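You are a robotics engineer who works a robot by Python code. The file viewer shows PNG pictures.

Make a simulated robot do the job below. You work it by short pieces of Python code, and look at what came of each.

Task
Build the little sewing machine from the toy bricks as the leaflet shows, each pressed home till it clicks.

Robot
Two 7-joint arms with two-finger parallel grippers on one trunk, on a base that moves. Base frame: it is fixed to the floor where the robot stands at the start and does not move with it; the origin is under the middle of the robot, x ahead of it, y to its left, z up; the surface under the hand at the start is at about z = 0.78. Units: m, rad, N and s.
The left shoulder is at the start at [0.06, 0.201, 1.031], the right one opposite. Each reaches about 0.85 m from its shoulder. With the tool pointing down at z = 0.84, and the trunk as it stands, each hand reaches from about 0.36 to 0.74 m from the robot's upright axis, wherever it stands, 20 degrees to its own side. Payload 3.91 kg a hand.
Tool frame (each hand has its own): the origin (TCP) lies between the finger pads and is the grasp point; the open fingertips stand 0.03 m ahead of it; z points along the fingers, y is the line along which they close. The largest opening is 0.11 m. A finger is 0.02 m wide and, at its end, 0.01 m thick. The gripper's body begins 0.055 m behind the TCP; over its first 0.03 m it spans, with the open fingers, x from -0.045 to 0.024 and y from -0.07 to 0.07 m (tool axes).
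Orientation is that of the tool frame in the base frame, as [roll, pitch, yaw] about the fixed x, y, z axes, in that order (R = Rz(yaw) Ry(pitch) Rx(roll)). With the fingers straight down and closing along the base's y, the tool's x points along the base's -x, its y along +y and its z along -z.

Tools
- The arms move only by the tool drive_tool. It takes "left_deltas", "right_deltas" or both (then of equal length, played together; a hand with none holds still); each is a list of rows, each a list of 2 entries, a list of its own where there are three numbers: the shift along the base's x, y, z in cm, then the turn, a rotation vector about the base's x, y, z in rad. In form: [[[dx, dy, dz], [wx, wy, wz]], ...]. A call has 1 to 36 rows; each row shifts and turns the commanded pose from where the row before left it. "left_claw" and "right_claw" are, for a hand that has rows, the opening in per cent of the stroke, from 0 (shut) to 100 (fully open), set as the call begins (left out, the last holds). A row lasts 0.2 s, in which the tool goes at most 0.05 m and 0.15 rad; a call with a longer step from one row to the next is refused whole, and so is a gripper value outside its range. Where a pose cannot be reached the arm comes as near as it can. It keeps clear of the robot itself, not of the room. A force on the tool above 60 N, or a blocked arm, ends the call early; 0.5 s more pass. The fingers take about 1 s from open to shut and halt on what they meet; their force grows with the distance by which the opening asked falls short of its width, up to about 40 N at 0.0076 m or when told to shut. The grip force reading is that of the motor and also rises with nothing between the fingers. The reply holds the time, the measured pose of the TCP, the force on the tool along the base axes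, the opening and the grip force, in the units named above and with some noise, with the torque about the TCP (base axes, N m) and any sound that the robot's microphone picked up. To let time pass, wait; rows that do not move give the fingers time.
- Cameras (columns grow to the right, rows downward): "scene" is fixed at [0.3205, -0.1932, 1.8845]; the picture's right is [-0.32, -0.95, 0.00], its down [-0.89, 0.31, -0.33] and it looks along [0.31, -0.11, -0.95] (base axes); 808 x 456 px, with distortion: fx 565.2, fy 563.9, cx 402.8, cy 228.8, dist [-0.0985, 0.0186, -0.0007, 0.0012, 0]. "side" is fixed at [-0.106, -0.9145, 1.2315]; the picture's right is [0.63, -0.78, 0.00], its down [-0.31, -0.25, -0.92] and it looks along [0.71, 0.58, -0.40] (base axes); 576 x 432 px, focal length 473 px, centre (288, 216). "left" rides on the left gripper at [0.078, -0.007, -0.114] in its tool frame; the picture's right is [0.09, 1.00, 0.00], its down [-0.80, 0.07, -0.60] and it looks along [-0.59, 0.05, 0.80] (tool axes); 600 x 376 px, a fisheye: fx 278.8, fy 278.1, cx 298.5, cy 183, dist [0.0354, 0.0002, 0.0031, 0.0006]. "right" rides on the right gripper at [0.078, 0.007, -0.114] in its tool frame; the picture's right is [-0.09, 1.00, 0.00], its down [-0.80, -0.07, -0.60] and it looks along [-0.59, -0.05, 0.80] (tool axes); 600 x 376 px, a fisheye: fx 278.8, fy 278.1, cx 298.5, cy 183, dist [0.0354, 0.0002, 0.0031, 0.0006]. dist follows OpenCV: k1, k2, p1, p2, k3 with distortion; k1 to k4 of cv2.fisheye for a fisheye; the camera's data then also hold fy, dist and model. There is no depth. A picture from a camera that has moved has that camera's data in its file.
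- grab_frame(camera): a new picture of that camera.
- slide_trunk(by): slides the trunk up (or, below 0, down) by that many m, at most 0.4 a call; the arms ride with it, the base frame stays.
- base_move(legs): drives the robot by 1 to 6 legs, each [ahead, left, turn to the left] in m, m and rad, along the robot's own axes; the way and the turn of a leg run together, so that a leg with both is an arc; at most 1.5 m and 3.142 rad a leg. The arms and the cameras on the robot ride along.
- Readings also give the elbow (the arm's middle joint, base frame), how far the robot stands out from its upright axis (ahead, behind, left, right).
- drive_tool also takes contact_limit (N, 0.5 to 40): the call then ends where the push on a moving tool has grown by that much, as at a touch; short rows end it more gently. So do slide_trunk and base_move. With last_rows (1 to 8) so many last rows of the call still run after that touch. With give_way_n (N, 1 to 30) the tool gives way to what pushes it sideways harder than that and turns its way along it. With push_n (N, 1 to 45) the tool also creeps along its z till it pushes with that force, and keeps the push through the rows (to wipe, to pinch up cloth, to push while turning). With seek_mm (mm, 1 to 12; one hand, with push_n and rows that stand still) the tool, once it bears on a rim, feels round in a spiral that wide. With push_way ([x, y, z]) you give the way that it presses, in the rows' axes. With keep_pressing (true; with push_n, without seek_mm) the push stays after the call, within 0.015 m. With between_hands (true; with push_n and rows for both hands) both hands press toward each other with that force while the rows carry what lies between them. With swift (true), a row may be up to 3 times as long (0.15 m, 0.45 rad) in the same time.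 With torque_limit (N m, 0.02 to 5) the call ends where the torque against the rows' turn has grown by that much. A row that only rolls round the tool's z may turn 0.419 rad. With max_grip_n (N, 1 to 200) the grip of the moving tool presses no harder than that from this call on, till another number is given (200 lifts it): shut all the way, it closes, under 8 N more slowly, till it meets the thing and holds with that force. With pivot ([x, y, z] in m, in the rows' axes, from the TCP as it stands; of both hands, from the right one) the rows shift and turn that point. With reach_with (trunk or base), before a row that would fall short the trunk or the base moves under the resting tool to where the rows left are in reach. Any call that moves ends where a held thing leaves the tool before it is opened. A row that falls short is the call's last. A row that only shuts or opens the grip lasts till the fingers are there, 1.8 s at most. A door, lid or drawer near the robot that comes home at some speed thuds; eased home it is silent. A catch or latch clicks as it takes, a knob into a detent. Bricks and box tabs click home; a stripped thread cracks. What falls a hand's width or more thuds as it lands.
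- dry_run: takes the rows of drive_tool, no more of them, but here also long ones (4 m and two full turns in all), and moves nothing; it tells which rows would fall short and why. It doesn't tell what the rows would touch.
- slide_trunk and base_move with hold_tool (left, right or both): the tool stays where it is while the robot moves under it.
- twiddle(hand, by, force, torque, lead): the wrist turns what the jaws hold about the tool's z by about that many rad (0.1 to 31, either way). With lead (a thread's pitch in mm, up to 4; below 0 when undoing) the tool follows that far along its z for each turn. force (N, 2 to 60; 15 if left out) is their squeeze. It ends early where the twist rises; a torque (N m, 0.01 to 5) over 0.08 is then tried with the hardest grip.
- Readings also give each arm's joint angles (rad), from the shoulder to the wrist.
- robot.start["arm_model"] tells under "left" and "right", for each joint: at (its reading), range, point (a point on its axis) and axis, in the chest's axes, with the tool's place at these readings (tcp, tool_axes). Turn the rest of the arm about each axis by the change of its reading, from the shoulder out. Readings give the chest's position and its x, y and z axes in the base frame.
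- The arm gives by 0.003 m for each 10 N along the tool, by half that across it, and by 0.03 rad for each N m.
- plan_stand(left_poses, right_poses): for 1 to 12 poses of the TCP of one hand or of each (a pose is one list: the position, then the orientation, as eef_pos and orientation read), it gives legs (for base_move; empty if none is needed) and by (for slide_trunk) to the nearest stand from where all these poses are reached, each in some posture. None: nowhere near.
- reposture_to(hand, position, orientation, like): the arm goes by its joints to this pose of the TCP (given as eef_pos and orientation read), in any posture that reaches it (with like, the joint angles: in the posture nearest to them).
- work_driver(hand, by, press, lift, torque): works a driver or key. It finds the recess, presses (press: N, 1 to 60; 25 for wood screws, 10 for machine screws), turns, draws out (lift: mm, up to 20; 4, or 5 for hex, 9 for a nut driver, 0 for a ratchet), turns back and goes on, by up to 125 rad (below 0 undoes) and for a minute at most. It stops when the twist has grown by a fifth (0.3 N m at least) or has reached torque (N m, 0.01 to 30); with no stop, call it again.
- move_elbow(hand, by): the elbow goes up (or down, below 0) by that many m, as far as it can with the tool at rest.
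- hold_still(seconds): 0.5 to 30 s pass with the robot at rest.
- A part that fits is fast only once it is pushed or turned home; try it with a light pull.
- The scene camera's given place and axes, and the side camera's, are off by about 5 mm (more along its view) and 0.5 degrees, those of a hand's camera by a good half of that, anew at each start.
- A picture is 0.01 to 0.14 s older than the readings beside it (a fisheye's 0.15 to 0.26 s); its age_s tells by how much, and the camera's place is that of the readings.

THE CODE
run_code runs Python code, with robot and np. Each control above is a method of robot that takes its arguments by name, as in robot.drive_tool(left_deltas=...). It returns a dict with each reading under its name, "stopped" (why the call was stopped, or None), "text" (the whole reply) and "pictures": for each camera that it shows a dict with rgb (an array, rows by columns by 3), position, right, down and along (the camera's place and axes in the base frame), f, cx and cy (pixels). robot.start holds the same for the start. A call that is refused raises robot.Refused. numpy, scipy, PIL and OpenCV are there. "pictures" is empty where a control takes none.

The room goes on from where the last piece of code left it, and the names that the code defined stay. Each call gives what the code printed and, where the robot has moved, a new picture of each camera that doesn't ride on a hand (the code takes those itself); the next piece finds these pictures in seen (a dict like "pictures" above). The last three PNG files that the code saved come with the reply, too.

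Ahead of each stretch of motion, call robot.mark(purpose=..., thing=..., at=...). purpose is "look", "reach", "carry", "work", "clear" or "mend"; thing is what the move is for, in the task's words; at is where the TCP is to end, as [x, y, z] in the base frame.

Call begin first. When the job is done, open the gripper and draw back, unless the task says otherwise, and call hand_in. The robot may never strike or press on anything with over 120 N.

Request:
begin()

```text
The code runs in /workdir/runs/start0.
time_s: 0.0
left_eef_pos: [0.3089, -0.0202, 1.0413]
left_orientation: [-3.142, -0.002, -3.142]
left_contact_force: [-0.1, -0.3, 0.3]
left_ft_torque: [0.02, -0.01, 0.0]
left_grip_width: 0.1099
left_grip_force: 0.0
left_joint angles: [-0.712, 0.384, 0.169, 1.838, -0.304, 1.216, 1.026]
left_elbow: [0.1569, 0.2334, 1.3567]
right_eef_pos: [0.3341, -0.3898, 1.0866]
right_orientation: [3.14, -0.002, 3.141]
right_contact_force: [-0.1, 0.1, 0.1]
right_ft_torque: [-0.04, -0.02, 0.01]
right_grip_width: 0.1098
right_grip_force: 0.1
right_joint angles: [0.29, -0.07, -0.016, 1.726, -0.34, 1.388, -0.258]
right_elbow: [0.0377, -0.3098, 1.3503]
trunk travel left (down, up): [-0.475, 0.115]
robot x, y, heading: [0.0031, 0.0023, 0.003]
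stands out: [0.381, 0.287, 0.301, 0.46]
chest position: [0.0014, -0.0012, 1.0308]
chest axes: [[1.0, 0.0, -0.0011], [0.0, 1.0, 0.0008], [0.0011, -0.0008, 1.0]]
at 0 s; pictures: scene, side
```

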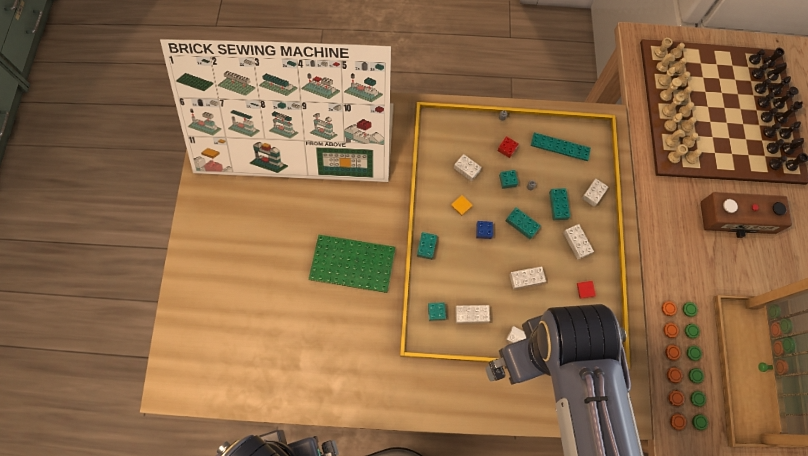

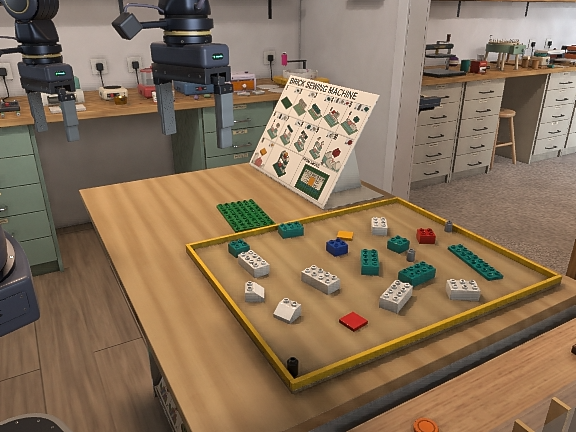

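```python
from PIL import Image
import cv2
print(robot.start.keys())
for k,v in robot.start['pictures'].items():
    print(k, {a:b for a,b in v.items() if a!='rgb'})
sc=robot.start['pictures']['scene']['rgb']
Image.fromarray(sc[30:190,150:410]).resize((1560,960),Image.LANCZOS).save('a.png')
l=robot.grab_frame(camera='left'); r=robot.grab_frame(camera='right')
print(l.keys(), l['text'])
print({a:b for a,b in l['pictures']['left'].items() if a!='rgb'})
Image.fromarray(l['pictures']['left']['rgb']).resize((1200,752),Image.LANCZOS).save('b.png')
Image.fromarray(r['pictures']['right']['rgb']).resize((1200,752),Image.LANCZOS).save('c.png')
print(robot.start['arm_model'])
```

```text
dict_keys(['stopped', 'text', 'time_s', 'left_eef_pos', 'left_orientation', 'left_contact_force', 'left_ft_torque', 'left_grip_width', 'left_grip_force', 'left_joint angles', 'left_elbow', 'right_eef_pos', 'right_orientation', 'right_contact_force', 'right_ft_torque', 'right_grip_width', 'right_grip_force', 'right_joint angles', 'right_elbow', 'trunk travel left (down, up)', 'robot x, y, heading', 'stands out', 'chest position', 'chest axes', 'pictures', 'arm_model'])
scene {'position': array([ 0.3205, -0.1932,  1.8845]), 'right': array([-0.3235, -0.9462,  0.    ]), 'down': array([-0.8943,  0.3057, -0.3268]), 'along': array([ 0.3092, -0.1057, -0.9451]), 'f': 565.2, 'cx': 402.8, 'cy': 228.8, 'fy': 563.9, 'dist': array([-0.0985,  0.0186, -0.0007,  0.0012,  0.    ]), 'model': 'radial', 'age_s': 0.088}
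right {'position': array([ 0.2566, -0.3829,  1.2011]), 'right': array([ 0.0882,  0.9961, -0.0013]), 'down': array([ 0.8022, -0.0703,  0.5929]), 'along': array([ 0.5904, -0.0534, -0.8053]), 'f': 278.8, 'cx': 298.5, 'cy': 183.0, 'fy': 278.1, 'dist': array([0.0354, 0.0002, 0.0031, 0.0006]), 'model': 'fisheye', 'age_s': 0.189}
left {'position': array([ 0.2308, -0.0284,  1.1546]), 'right': array([-8.760e-02,  9.961e-01,  9.000e-04]), 'down': array([0.8023, 0.07  , 0.5928]), 'along': array([ 0.5904,  0.0526, -0.8053]), 'f': 278.8, 'cx': 298.5, 'cy': 183.0, 'fy': 278.1, 'dist': array([0.0354, 0.0002, 0.0031, 0.0006]), 'model': 'fisheye', 'age_s': 0.203}
side {'position': array([-0.106 , -0.9145,  1.2315]), 'right': array([ 0.6295, -0.777 ,  0.    ]), 'down': array([-0.3087, -0.2501, -0.9177]), 'along': array([ 0.713 ,  0.5777, -0.3973]), 'f': 473.2, 'cx': 288.0, 'cy': 216.0, 'age_s': 0.115}
dict_keys(['stopped', 'text', 'taken', 'pictures']) taken
{'position': array([ 0.2308, -0.0284,  1.1546]), 'right': array([-8.760e-02,  9.961e-01,  9.000e-04]), 'down': array([0.8023, 0.07  , 0.5928]), 'along': array([ 0.5904,  0.0526, -0.8053]), 'f': 278.8, 'cx': 298.5, 'cy': 183.0, 'fy': 278.1, 'dist': array([0.0354, 0.0002, 0.0031, 0.0006]), 'model': 'fisheye', 'age_s': 0.203}
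{'left': {'at': [-0.71279, 0.3838, 0.17, 1.83783, -0.30316, 1.21702, 1.02695], 'range': [[-2.25147, 2.25147], [-1.46608, 2.05949], [-2.56563, 2.56563], [0.03491, 2.6529], [-2.86234, 2.86234], [-2.00713, 2.00713], [-3.00197, 3.00197]], 'point': [[0.0591, 0.1469, -0.151], [0.0589, 0.2022, 0.0001], [0.0875, 0.2112, 0.097], [0.1543, 0.2322, 0.323], [0.2028, 0.1521, 0.2885], [0.3059, -0.0183, 0.2153], [0.306, -0.0184, 0.1453]], 'axis': [[-0.001, 0.3437, 0.9391], [0.6543, 0.7104, -0.2593], [-0.2822, -0.0887, -0.9553], [0.7635, 0.5821, -0.2796], [-0.4859, 0.803, 0.3451], [0.8557, 0.5175, 0.0005], [-0.0012, 0.0009, 1.0]], 'slides': [False, False, False, False, False, False, False], 'tcp': [0.3061, -0.0185, 0.0103], 'tool_axes': [[-1.0, -0.0001, -0.0012], [-0.0001, 1.0, -0.0009], [0.0012, -0.0009, -1.0]]}, 'right': {'at': [0.28903, -0.06964, -0.01623, 1.72613, -0.33999, 1.38684, -0.25901], 'range': [[-2.25147, 2.25147], [-1.46608, 2.05949], [-2.56563, 2.56563], [0.03491, 2.6529], [-2.86234, 2.86234], [-2.00713, 2.00713], [-3.00197, 3.00197]], 'point': [[0.0591, -0.1455, -0.1508], [0.0589, -0.2006, 0.0004], [0.052, -0.2333, 0.0962], [0.036, -0.3096, 0.3196], [0.1309, -0.3348, 0.3014], [0.3326, -0.3883, 0.2628], [0.3327, -0.3883, 0.1928]], 'axis': [[0.001, 0.3421, -0.9397], [0.2846, 0.9007, 0.3283], [-0.0677, -0.3227, 0.9441], [0.3001, 0.8958, 0.3277], [0.9505, -0.252, -0.1818], [0.2562, 0.9666, -0.0003], [0.0011, -0.0006, -1.0]], 'slides': [False, False, False, False, False, False, False], 'tcp': [0.3328, -0.3884, 0.0578], 'tool_axes': [[-1.0, 0.0, -0.0011], [0.0, 1.0, -0.0006], [0.0011, -0.0006, -1.0]]}}
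at 0 s; pictures: a.png, b.png, c.png
```

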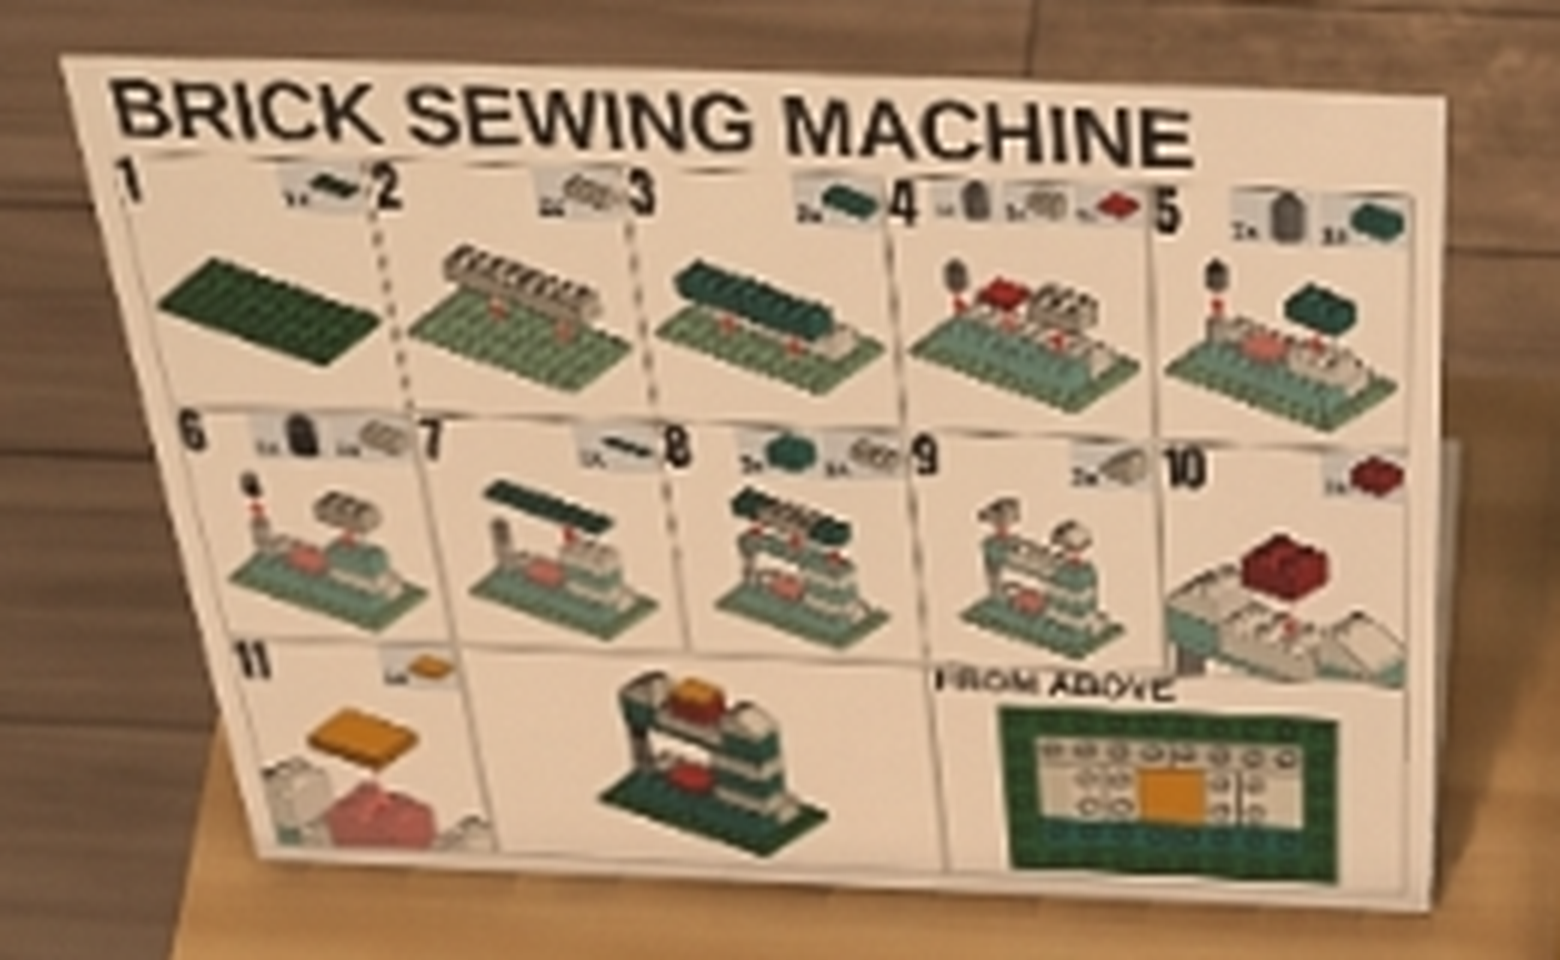

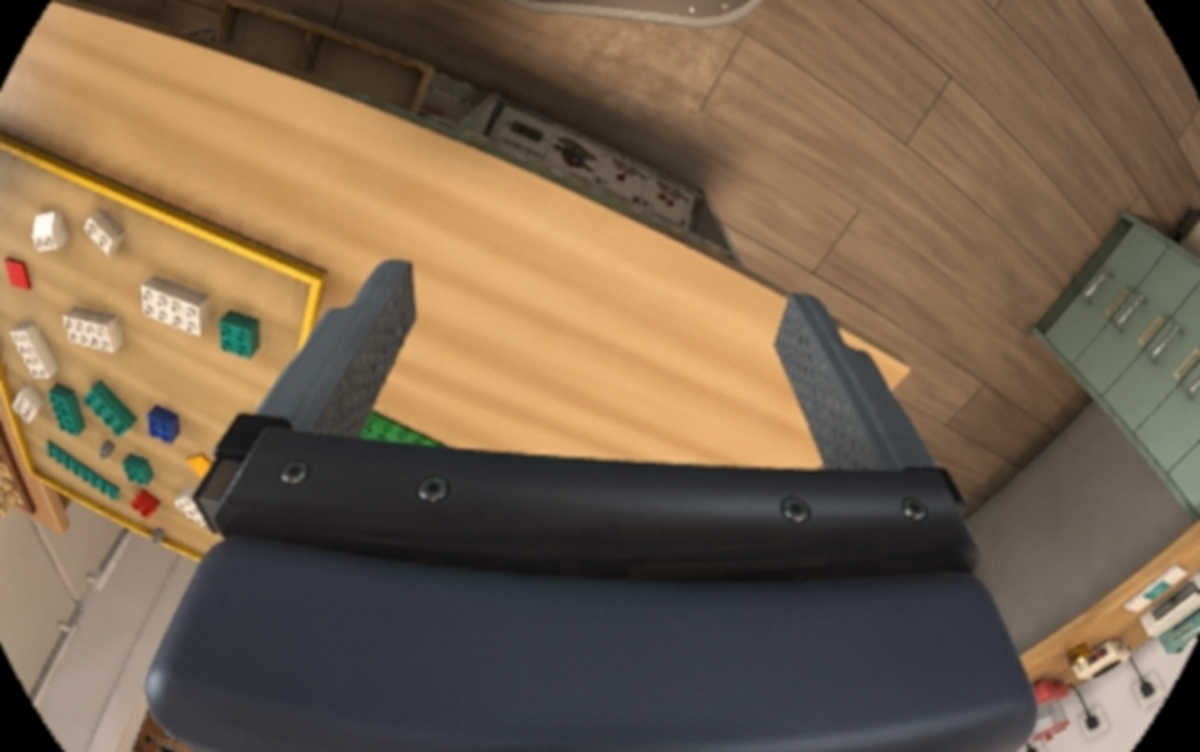

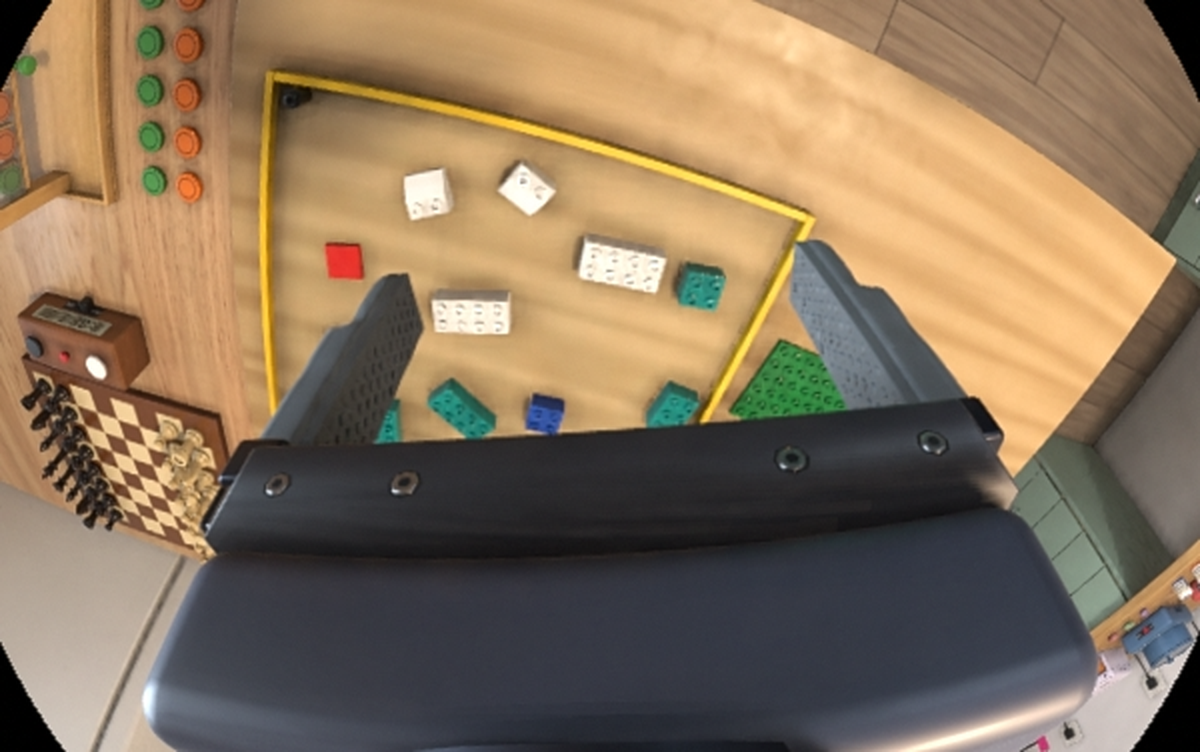

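```python
from scipy.spatial.transform import Rotation as Rot
from PIL import ImageDraw
np.set_printoptions(precision=4,suppress=True,linewidth=150)
def camR(c): return np.array([c['right'],c['down'],c['along']],float)  # rows
def Kof(c): return np.array([[c['f'],0,c['cx']],[0,c.get('fy',c['f']),c['cy']],[0,0,1.]])
def orth(R):
    u,s,vt=np.linalg.svd(R); return u@vt
def proj(c,P):
    P=np.atleast_2d(np.array(P,float)); X=(P-c['position'])@orth(camR(c)).T
    m=c.get('model')
    if m=='fisheye':
        r=np.hypot(X[:,0],X[:,1]); th=np.arctan2(r,X[:,2]); k=c['dist']
        td=th*(1+k[0]*th**2+k[1]*th**4+k[2]*th**6+k[3]*th**8); s=td/np.maximum(r,1e-12)
        x=X[:,0]*s;y=X[:,1]*s
    else:
        x=X[:,0]/X[:,2];y=X[:,1]/X[:,2]
        if m=='radial':
            k1,k2,p1,p2,k3=c['dist']; r2=x*x+y*y; f=1+k1*r2+k2*r2**2+k3*r2**3
            x,y=x*f+2*p1*x*y+p2*(r2+2*x*x), y*f+p1*(r2+2*y*y)+2*p2*x*y
    return np.c_[c['f']*x+c['cx'],c.get('fy',c['f'])*y+c['cy']]
def rays(c,uv):
    uv=np.atleast_2d(np.array(uv,float)); m=c.get('model')
    x=(uv[:,0]-c['cx'])/c['f']; y=(uv[:,1]-c['cy'])/c.get('fy',c['f'])
    if m=='fisheye':
        td=np.hypot(x,y); th=td.copy(); k=c['dist']
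        for i in range(20): th=td/(1+k[0]*th**2+k[1]*th**4+k[2]*th**6+k[3]*th**8)
        s=np.sin(th)/np.maximum(td,1e-12); d=np.c_[x*s,y*s,np.cos(th)]
    else:
        if m=='radial':
            u=cv2.undistortPointsIter(uv.reshape(-1,1,2),Kof(c),np.array(c['dist'],float),None,None,(3,50,1e-10)).reshape(-1,2); x,y=u[:,0],u[:,1]
        d=np.c_[x,y,np.ones_like(x)]; d/=np.linalg.norm(d,axis=1)[:,None]
    return d@orth(camR(c))
def onz(c,uv,z):
    d=rays(c,uv); t=(z-c['position'][2])/d[:,2]; return c['position']+d*t[:,None]
def tri(obs):
    A=np.zeros((3,3));b=np.zeros(3);L=[]
    for c,uv in obs:
        d=rays(c,uv)[0]; M=np.eye(3)-np.outer(d,d); A+=M; b+=M@c['position']; L.append((M,c['position']))
    p=np.linalg.solve(A,b); return p,[float(np.linalg.norm(M@(p-o))) for M,o in L]
def snap(cam,n=4):
    ims=[]
    for i in range(n):
        c=robot.grab_frame(camera=cam)['pictures'][cam]; ims.append(c['rgb'].astype(np.float32))
    c=dict(c); c['rgb']=np.mean(ims,0); c['all']=ims if n>8 else None
    return c
def u8(a): return np.clip(a,0,255).astype(np.uint8)
def crop(c,box,s,name=None,gamma=1.0):
    x0,y0,x1,y1=box; a=np.float32(c['rgb'][y0:y1,x0:x1])
    a=cv2.resize(a,None,fx=s,fy=s,interpolation=cv2.INTER_CUBIC)
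    if gamma!=1: a=255*(np.clip(a,0,255)/255)**gamma
    a=u8(a)
    if name: Image.fromarray(a).save(name)
    return a
def warp(c,o,ex,ey,w,h,res):
    # picture of the plane o+u*ex+v*ey, u in 0..w, v in 0..h
    nu,nv=int(round(w/res)),int(round(h/res))
    U,V=np.meshgrid((np.arange(nu))*res,(np.arange(nv))*res)
    P=np.array(o)+U.reshape(-1,1)*np.array(ex)+V.reshape(-1,1)*np.array(ey)
    uv=proj(c,P).astype(np.float32)
    return cv2.remap(np.float32(c['rgb']),uv[:,0].reshape(nv,nu),uv[:,1].reshape(nv,nu),cv2.INTER_CUBIC)
S0=snap('scene',12); D0=snap('side',12); L0=snap('left',6); R0=snap('right',6)
print(np.std(S0['all'],0).mean())
crop(S0,(295,85,645,375),4,'a.png'); crop(D0,(170,180,576,400),4,'b.png'); crop(D0,(240,65,390,215),7,'c.png')
for name,a,b in [('tray FL',(417,102),(398,198)),('tray NL',(401,355),(187,245)),('tray FR',(616,116),(561,277)),('leaf TL',(161,39),(290,76)),('leaf TR',(391,46),(380,95)),('leaf BR',(388,182),(323,208)),('leaf BL',(193,173),(249,163)),('table NL',(140,413),(79,191)),('redtile',(586,289),(353,320)),('ytile',(461.5,204),(344.5,234))]:
    print(name,tri([(S0,a),(D0,b)]))
```

```text
0.7287039
tray FL (array([ 0.9396, -0.4338,  0.8017]), [0.007628307485065594, 0.007628307485065709])
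tray NL (array([ 0.4313, -0.2256,  0.8009]), [0.006237968742231536, 0.006237968742231413])
tray FR (array([ 0.7678, -0.8383,  0.8027]), [0.007606876862467772, 0.007606876862467482])
leaf TL (array([1.0716, 0.0189, 1.0532]), [0.010777490263681399, 0.010777490263681489])
leaf TR (array([ 0.9184, -0.3716,  1.0534]), [0.006922865627540017, 0.006922865627540151])
leaf BR (array([ 0.7807, -0.3144,  0.7937]), [0.0070767237636003635, 0.007076723763600592])
leaf BL (array([0.9342, 0.075 , 0.7962]), [0.008923397803958748, 0.008923397803958833])
table NL (array([0.4827, 0.2844, 0.7819]), [0.008545546586767193, 0.00854554658676733])
redtile (array([ 0.4348, -0.6136,  0.7943]), [0.00627937231806446, 0.00627937231806487])
ytile (array([ 0.6818, -0.4407,  0.7988]), [0.00806136773386222, 0.008061367733862047])
at 0 s; pictures: a.png, b.png, c.png
```

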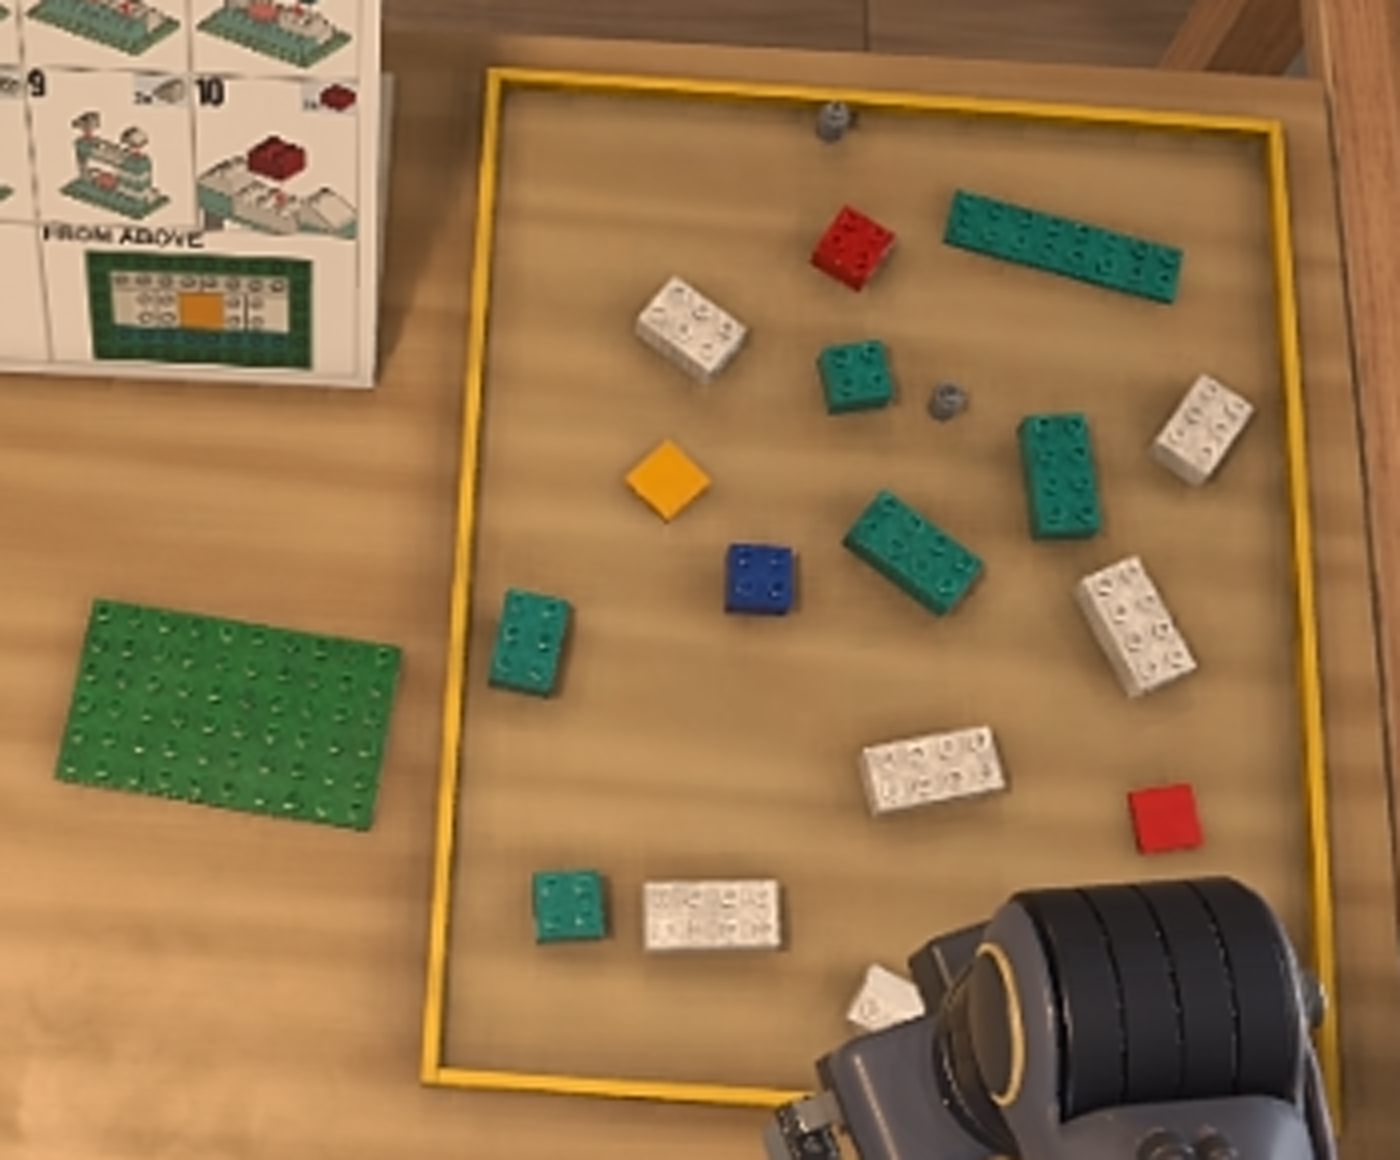

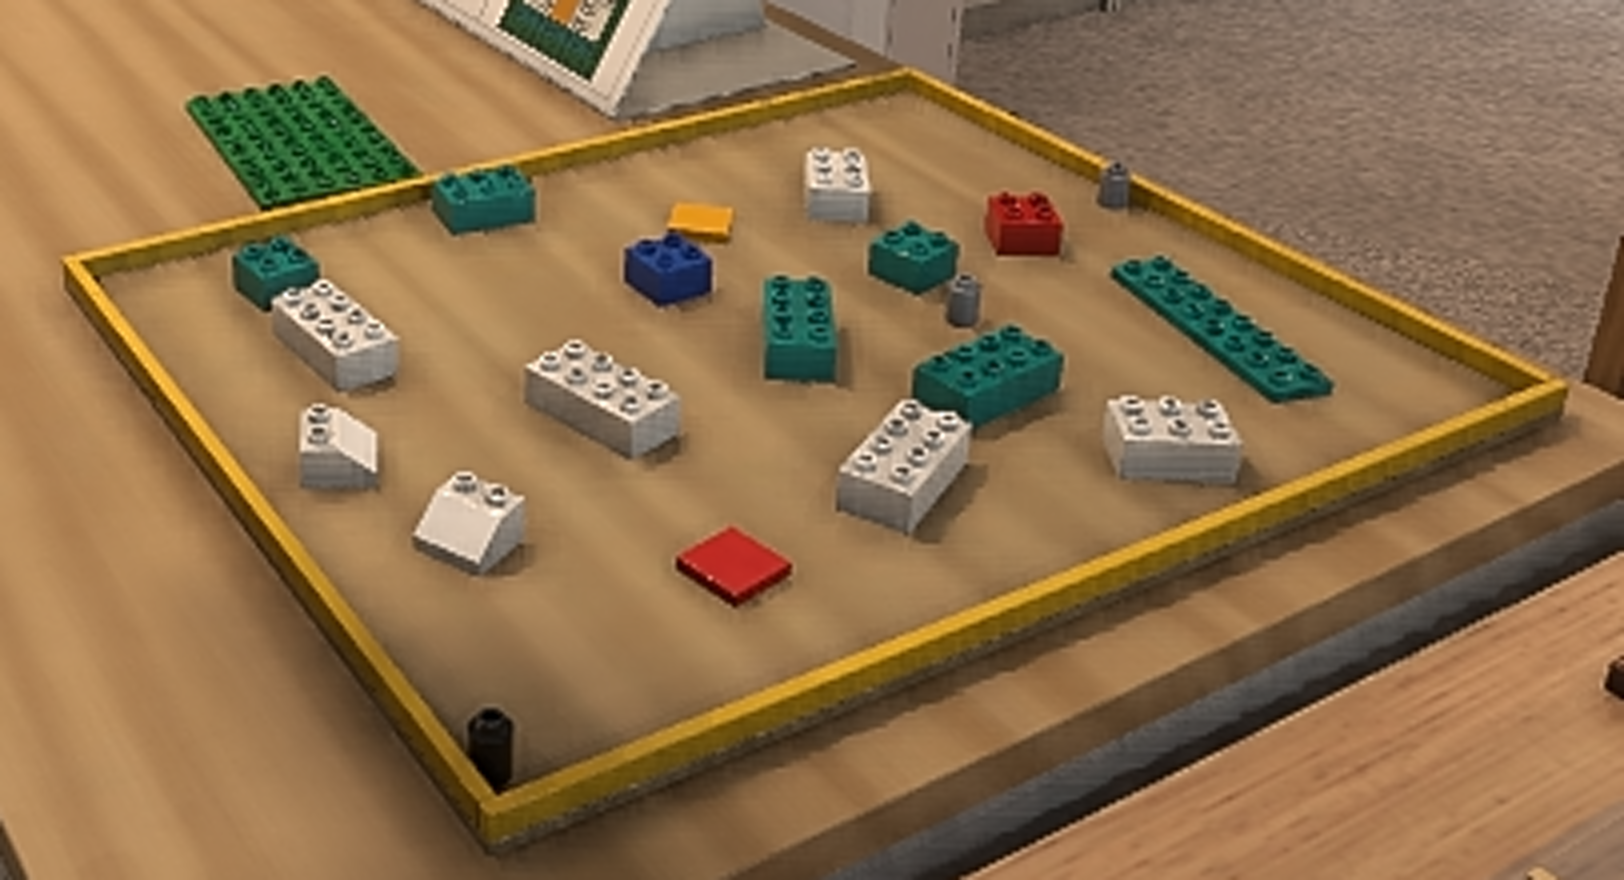

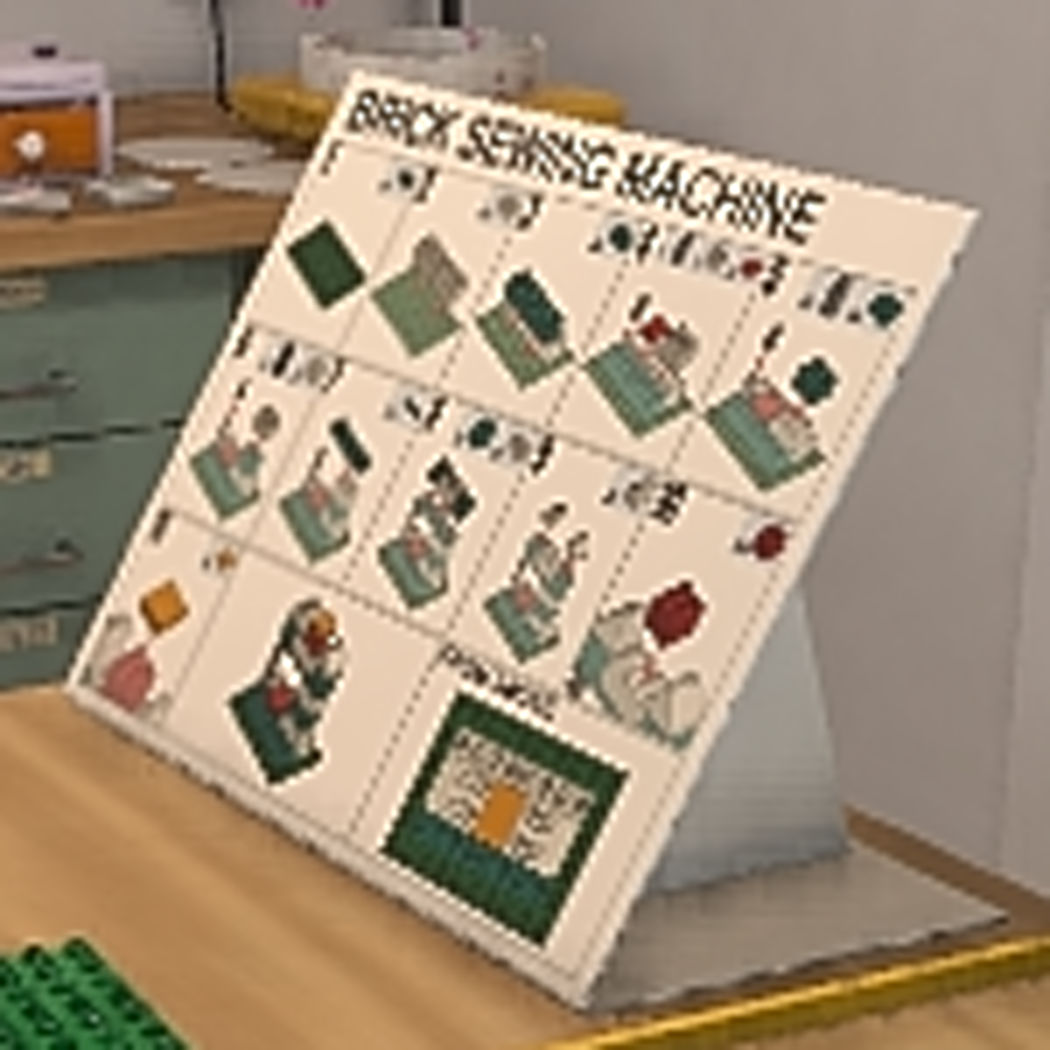

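```python
crop(D0,(0,200,320,432),4,'a.png',0.6); crop(L0,(60,0,480,200),3.5,'b.png',0.6)
# top view of table in table axes
ang=np.radians(-22.3); en=np.array([np.cos(ang),np.sin(ang),0]); et=np.array([-np.sin(ang),np.cos(ang),0])  # en: depth, et: left
def T2B(n,t,z=0): return n*en+t*et+np.array([0,0,z])
def B2T(p): p=np.array(p); return np.array([p@en,p@et,p[...,2]]).T
im=u8(warp(S0,T2B(1.15,0.55,0.80),-et,-en,1.4,0.9,0.001)); I=Image.fromarray(im); d=ImageDraw.Draw(I)
for k in range(15): d.line([(50+k*100,0),(50+k*100,900)],fill=(0,0,255)); d.text((52+k*100,2),'%.1f'%(0.5-k*0.1))
for k in range(9): d.line([(0,50+k*100),(1400,50+k*100)],fill=(0,0,255)); d.text((2,52+k*100),'%.1f'%(1.1-k*0.1))
I.save('c.png')
for z in (0.15,0.2,0.25,0.3,0.35):
    print(z,onz(L0,[(256,1),(280,8),(320,12),(355,13),(372,8),(380,0)],z)[:,:2].round(3).tolist(), onz(D0,[(0,420),(30,417),(55,422),(70,431)],z)[:,:2].round(3).tolist())
```

```text
0.15 [[0.229, -0.17], [0.249, -0.088], [0.251, 0.047], [0.238, 0.165], [0.211, 0.221], [0.178, 0.244]] [[0.162, 0.371], [0.222, 0.315], [0.259, 0.241], [0.27, 0.177]]
0.2 [[0.229, -0.163], [0.248, -0.085], [0.25, 0.043], [0.238, 0.155], [0.212, 0.208], [0.181, 0.23]] [[0.15, 0.312], [0.207, 0.259], [0.242, 0.188], [0.252, 0.127]]
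0.25 [[0.229, -0.156], [0.247, -0.082], [0.249, 0.039], [0.238, 0.146], [0.213, 0.196], [0.183, 0.217]] [[0.138, 0.252], [0.192, 0.202], [0.225, 0.134], [0.235, 0.076]]
0.3 [[0.229, -0.149], [0.247, -0.079], [0.248, 0.035], [0.237, 0.136], [0.214, 0.183], [0.186, 0.203]] [[0.125, 0.193], [0.176, 0.145], [0.208, 0.081], [0.217, 0.026]]
0.35 [[0.229, -0.141], [0.246, -0.076], [0.247, 0.032], [0.237, 0.126], [0.215, 0.171], [0.189, 0.19]] [[0.113, 0.134], [0.161, 0.088], [0.191, 0.027], [0.2, -0.025]]
at 0 s; pictures: a.png, b.png, c.png
```

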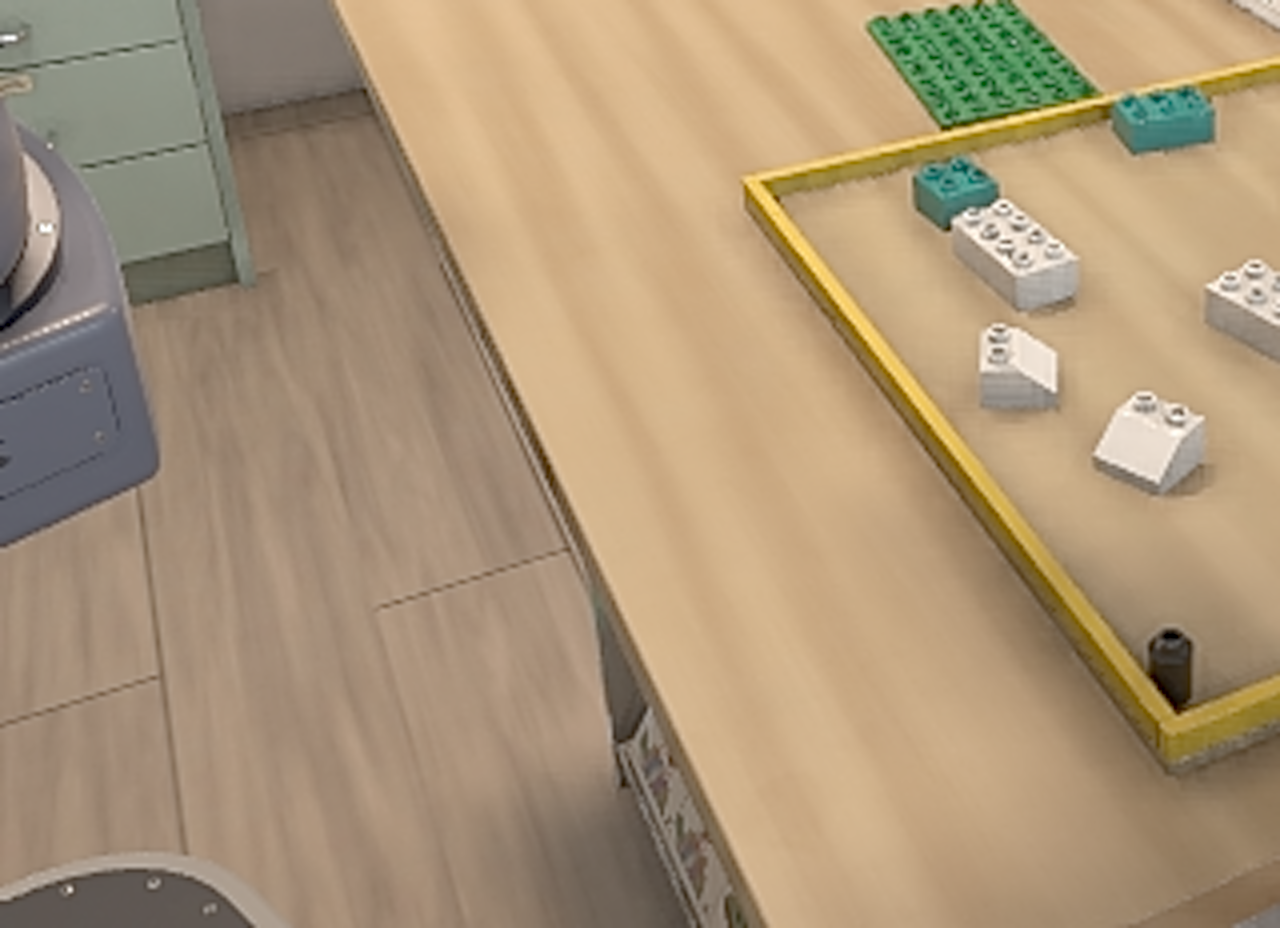

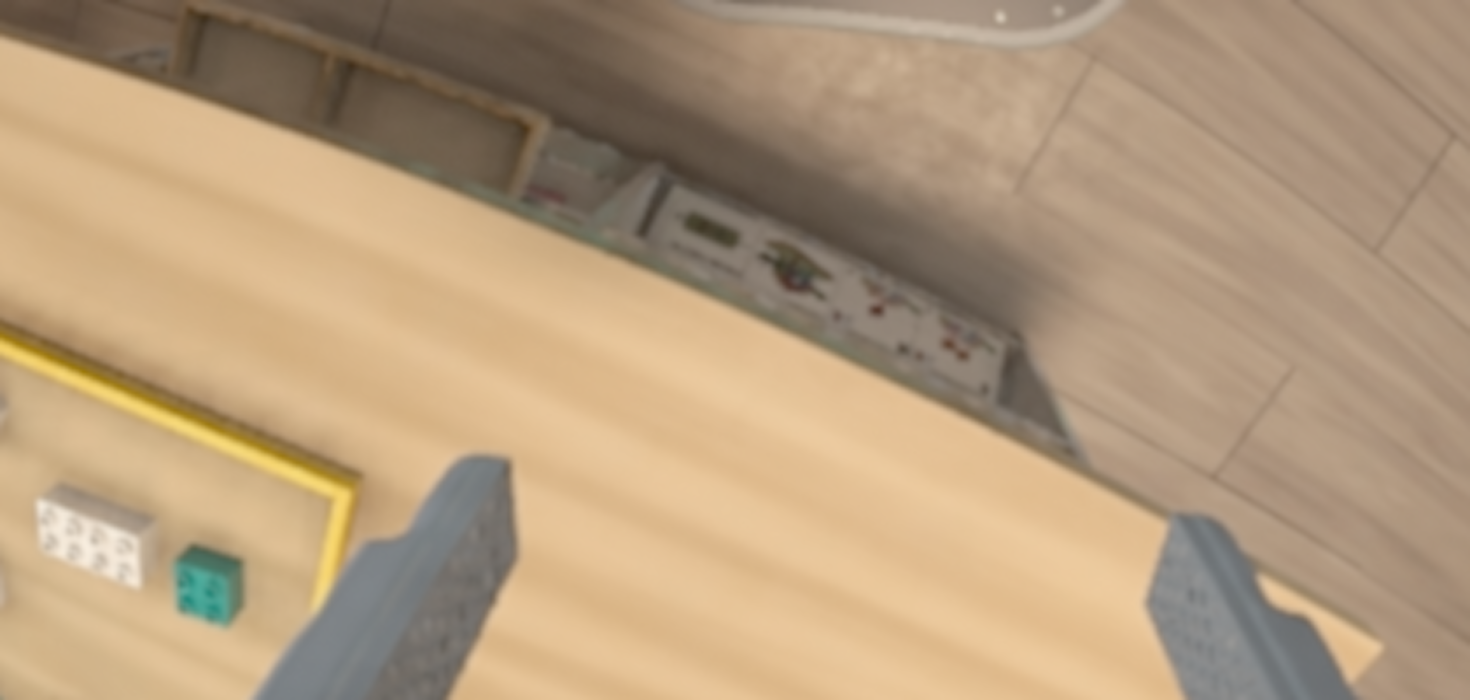

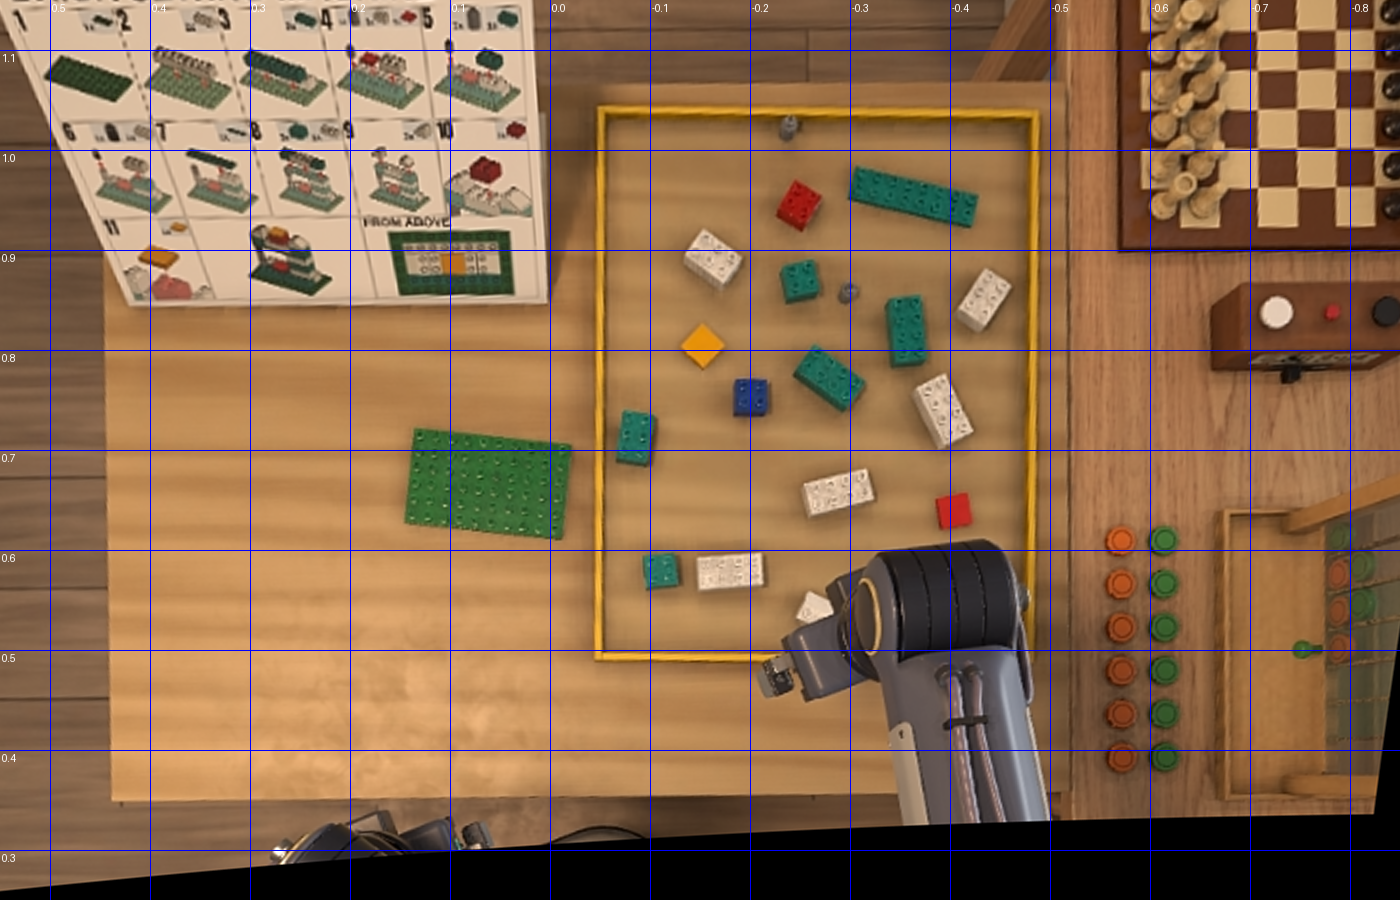

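```python
def lpx(x,y): return (x/3.5+60-0.36,y/3.5-0.36)
def dpx(x,y): return (x/4-0.37,y/4+200-0.37)
for name,c,uv in [('leg foot side',D0,dpx(620,787)),('leg foot L',L0,lpx(1022,333)),('shelf edge L',L0,lpx(570,128)),('shelf edge L2',L0,lpx(660,163)),('crate1',L0,lpx(550,118)),('crate2',L0,lpx(188,2)),('box',L0,lpx(672,180)),('box2',L0,lpx(1005,338)),('box side',D0,dpx(625,745))]:
    print(name,[(z,B2T(onz(c,uv,z))[0,:2].round(3).tolist()) for z in (0,0.1,0.2,0.3,0.4,0.5)])
print('leg',[B2T(tri([(L0,lpx(1022,333)),(D0,dpx(620,787))])[0])],tri([(L0,lpx(1022,333)),(D0,dpx(620,787))])[1])
print('box',[B2T(tri([(L0,lpx(1005,338)),(D0,dpx(625,745))])[0])],tri([(L0,lpx(1005,338)),(D0,dpx(625,745))])[1])
for uv in [dpx(158,470),dpx(0,545),dpx(125,295),dpx(0,385),dpx(60,230)]:
    d=rays(D0,uv)[0]
    print(uv,[ (D0['position']+d*(y-D0['position'][1])/d[1]).round(3).tolist() for y in (-0.25,-0.2,-0.15,-0.1)])
print('chess edge',B2T(onz(R0,[(119,0),(117,100)],0.78)))
print('table edge',B2T(onz(R0,[(380,0),(440,27),(588,131)],0.78)),B2T(onz(L0,[(27,1),(200,53),(453,185)],0.78)))
crop(R0,(0,0,300,150),5,'a.png',0.7); crop(S0,(560,0,808,130),5,'b.png',0.7)
print(robot.plan_stand(right_poses=[[*T2B(0.95,-0.36,0.82),np.pi,0,np.pi],[*T2B(0.67,0.1,0.83),np.pi,0,np.pi]])['text'])
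```

```text
leg foot side [(0, [0.448, 0.445]), (0.1, [0.431, 0.337]), (0.2, [0.415, 0.229]), (0.3, [0.399, 0.12]), (0.4, [0.383, 0.012]), (0.5, [0.367, -0.096])]
leg foot L [(0, [0.453, 0.439]), (0.1, [0.433, 0.406]), (0.2, [0.413, 0.373]), (0.3, [0.394, 0.341]), (0.4, [0.374, 0.308]), (0.5, [0.354, 0.275])]
shelf edge L [(0, [0.468, -0.155]), (0.1, [0.447, -0.136]), (0.2, [0.425, -0.117]), (0.3, [0.404, -0.099]), (0.4, [0.383, -0.08]), (0.5, [0.362, -0.061])]
shelf edge L2 [(0, [0.464, -0.041]), (0.1, [0.443, -0.033]), (0.2, [0.422, -0.024]), (0.3, [0.401, -0.015]), (0.4, [0.381, -0.006]), (0.5, [0.36, 0.003])]
crate1 [(0, [0.466, -0.182]), (0.1, [0.445, -0.16]), (0.2, [0.424, -0.139]), (0.3, [0.403, -0.118]), (0.4, [0.382, -0.097]), (0.5, [0.361, -0.076])]
crate2 [(0, [0.483, -0.684]), (0.1, [0.461, -0.62]), (0.2, [0.438, -0.555]), (0.3, [0.416, -0.491]), (0.4, [0.394, -0.426]), (0.5, [0.371, -0.362])]
box [(0, [0.476, -0.02]), (0.1, [0.455, -0.013]), (0.2, [0.433, -0.006]), (0.3, [0.411, 0.001]), (0.4, [0.389, 0.008]), (0.5, [0.367, 0.015])]
box2 [(0, [0.469, 0.423]), (0.1, [0.448, 0.392]), (0.2, [0.427, 0.361]), (0.3, [0.405, 0.329]), (0.4, [0.384, 0.298]), (0.5, [0.363, 0.267])]
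box side [(0, [0.464, 0.493]), (0.1, [0.447, 0.381]), (0.2, [0.429, 0.269]), (0.3, [0.412, 0.157]), (0.4, [0.394, 0.045]), (0.5, [0.377, -0.067])]
leg [array([0.4486, 0.4353, 0.0094])] [0.0024854164018137657, 0.0024854164018137995]
box [array([0.4499, 0.3963, 0.0865])] [0.0007634837665616035, 0.0007634837665614919]
(39.13, 317.13) [[0.119, -0.25, 0.809], [0.136, -0.2, 0.777], [0.153, -0.15, 0.745], [0.17, -0.1, 0.713]]
(-0.37, 335.88) [[0.063, -0.25, 0.808], [0.076, -0.2, 0.776], [0.088, -0.15, 0.744], [0.101, -0.1, 0.712]]
(30.88, 273.38) [[0.123, -0.25, 0.883], [0.14, -0.2, 0.857], [0.157, -0.15, 0.83], [0.174, -0.1, 0.804]]
(-0.37, 295.88) [[0.077, -0.25, 0.868], [0.09, -0.2, 0.84], [0.104, -0.15, 0.813], [0.118, -0.1, 0.786]]
(14.63, 257.13) [[0.107, -0.25, 0.916], [0.123, -0.2, 0.892], [0.139, -0.15, 0.869], [0.155, -0.1, 0.845]]
chess edge [[ 0.4272 -0.5317  0.78  ]
 [ 0.6    -0.5254  0.78  ]]
table edge [[ 0.3373 -0.151   0.78  ]
 [ 0.3347 -0.0482  0.78  ]
 [ 0.3306  0.4403  0.78  ]] [[ 0.3479 -0.3567  0.78  ]
 [ 0.3365 -0.0294  0.78  ]
 [ 0.3421  0.4444  0.78  ]]
legs: None
by: None
at 0 s; pictures: scene, side, a.png, b.png
```

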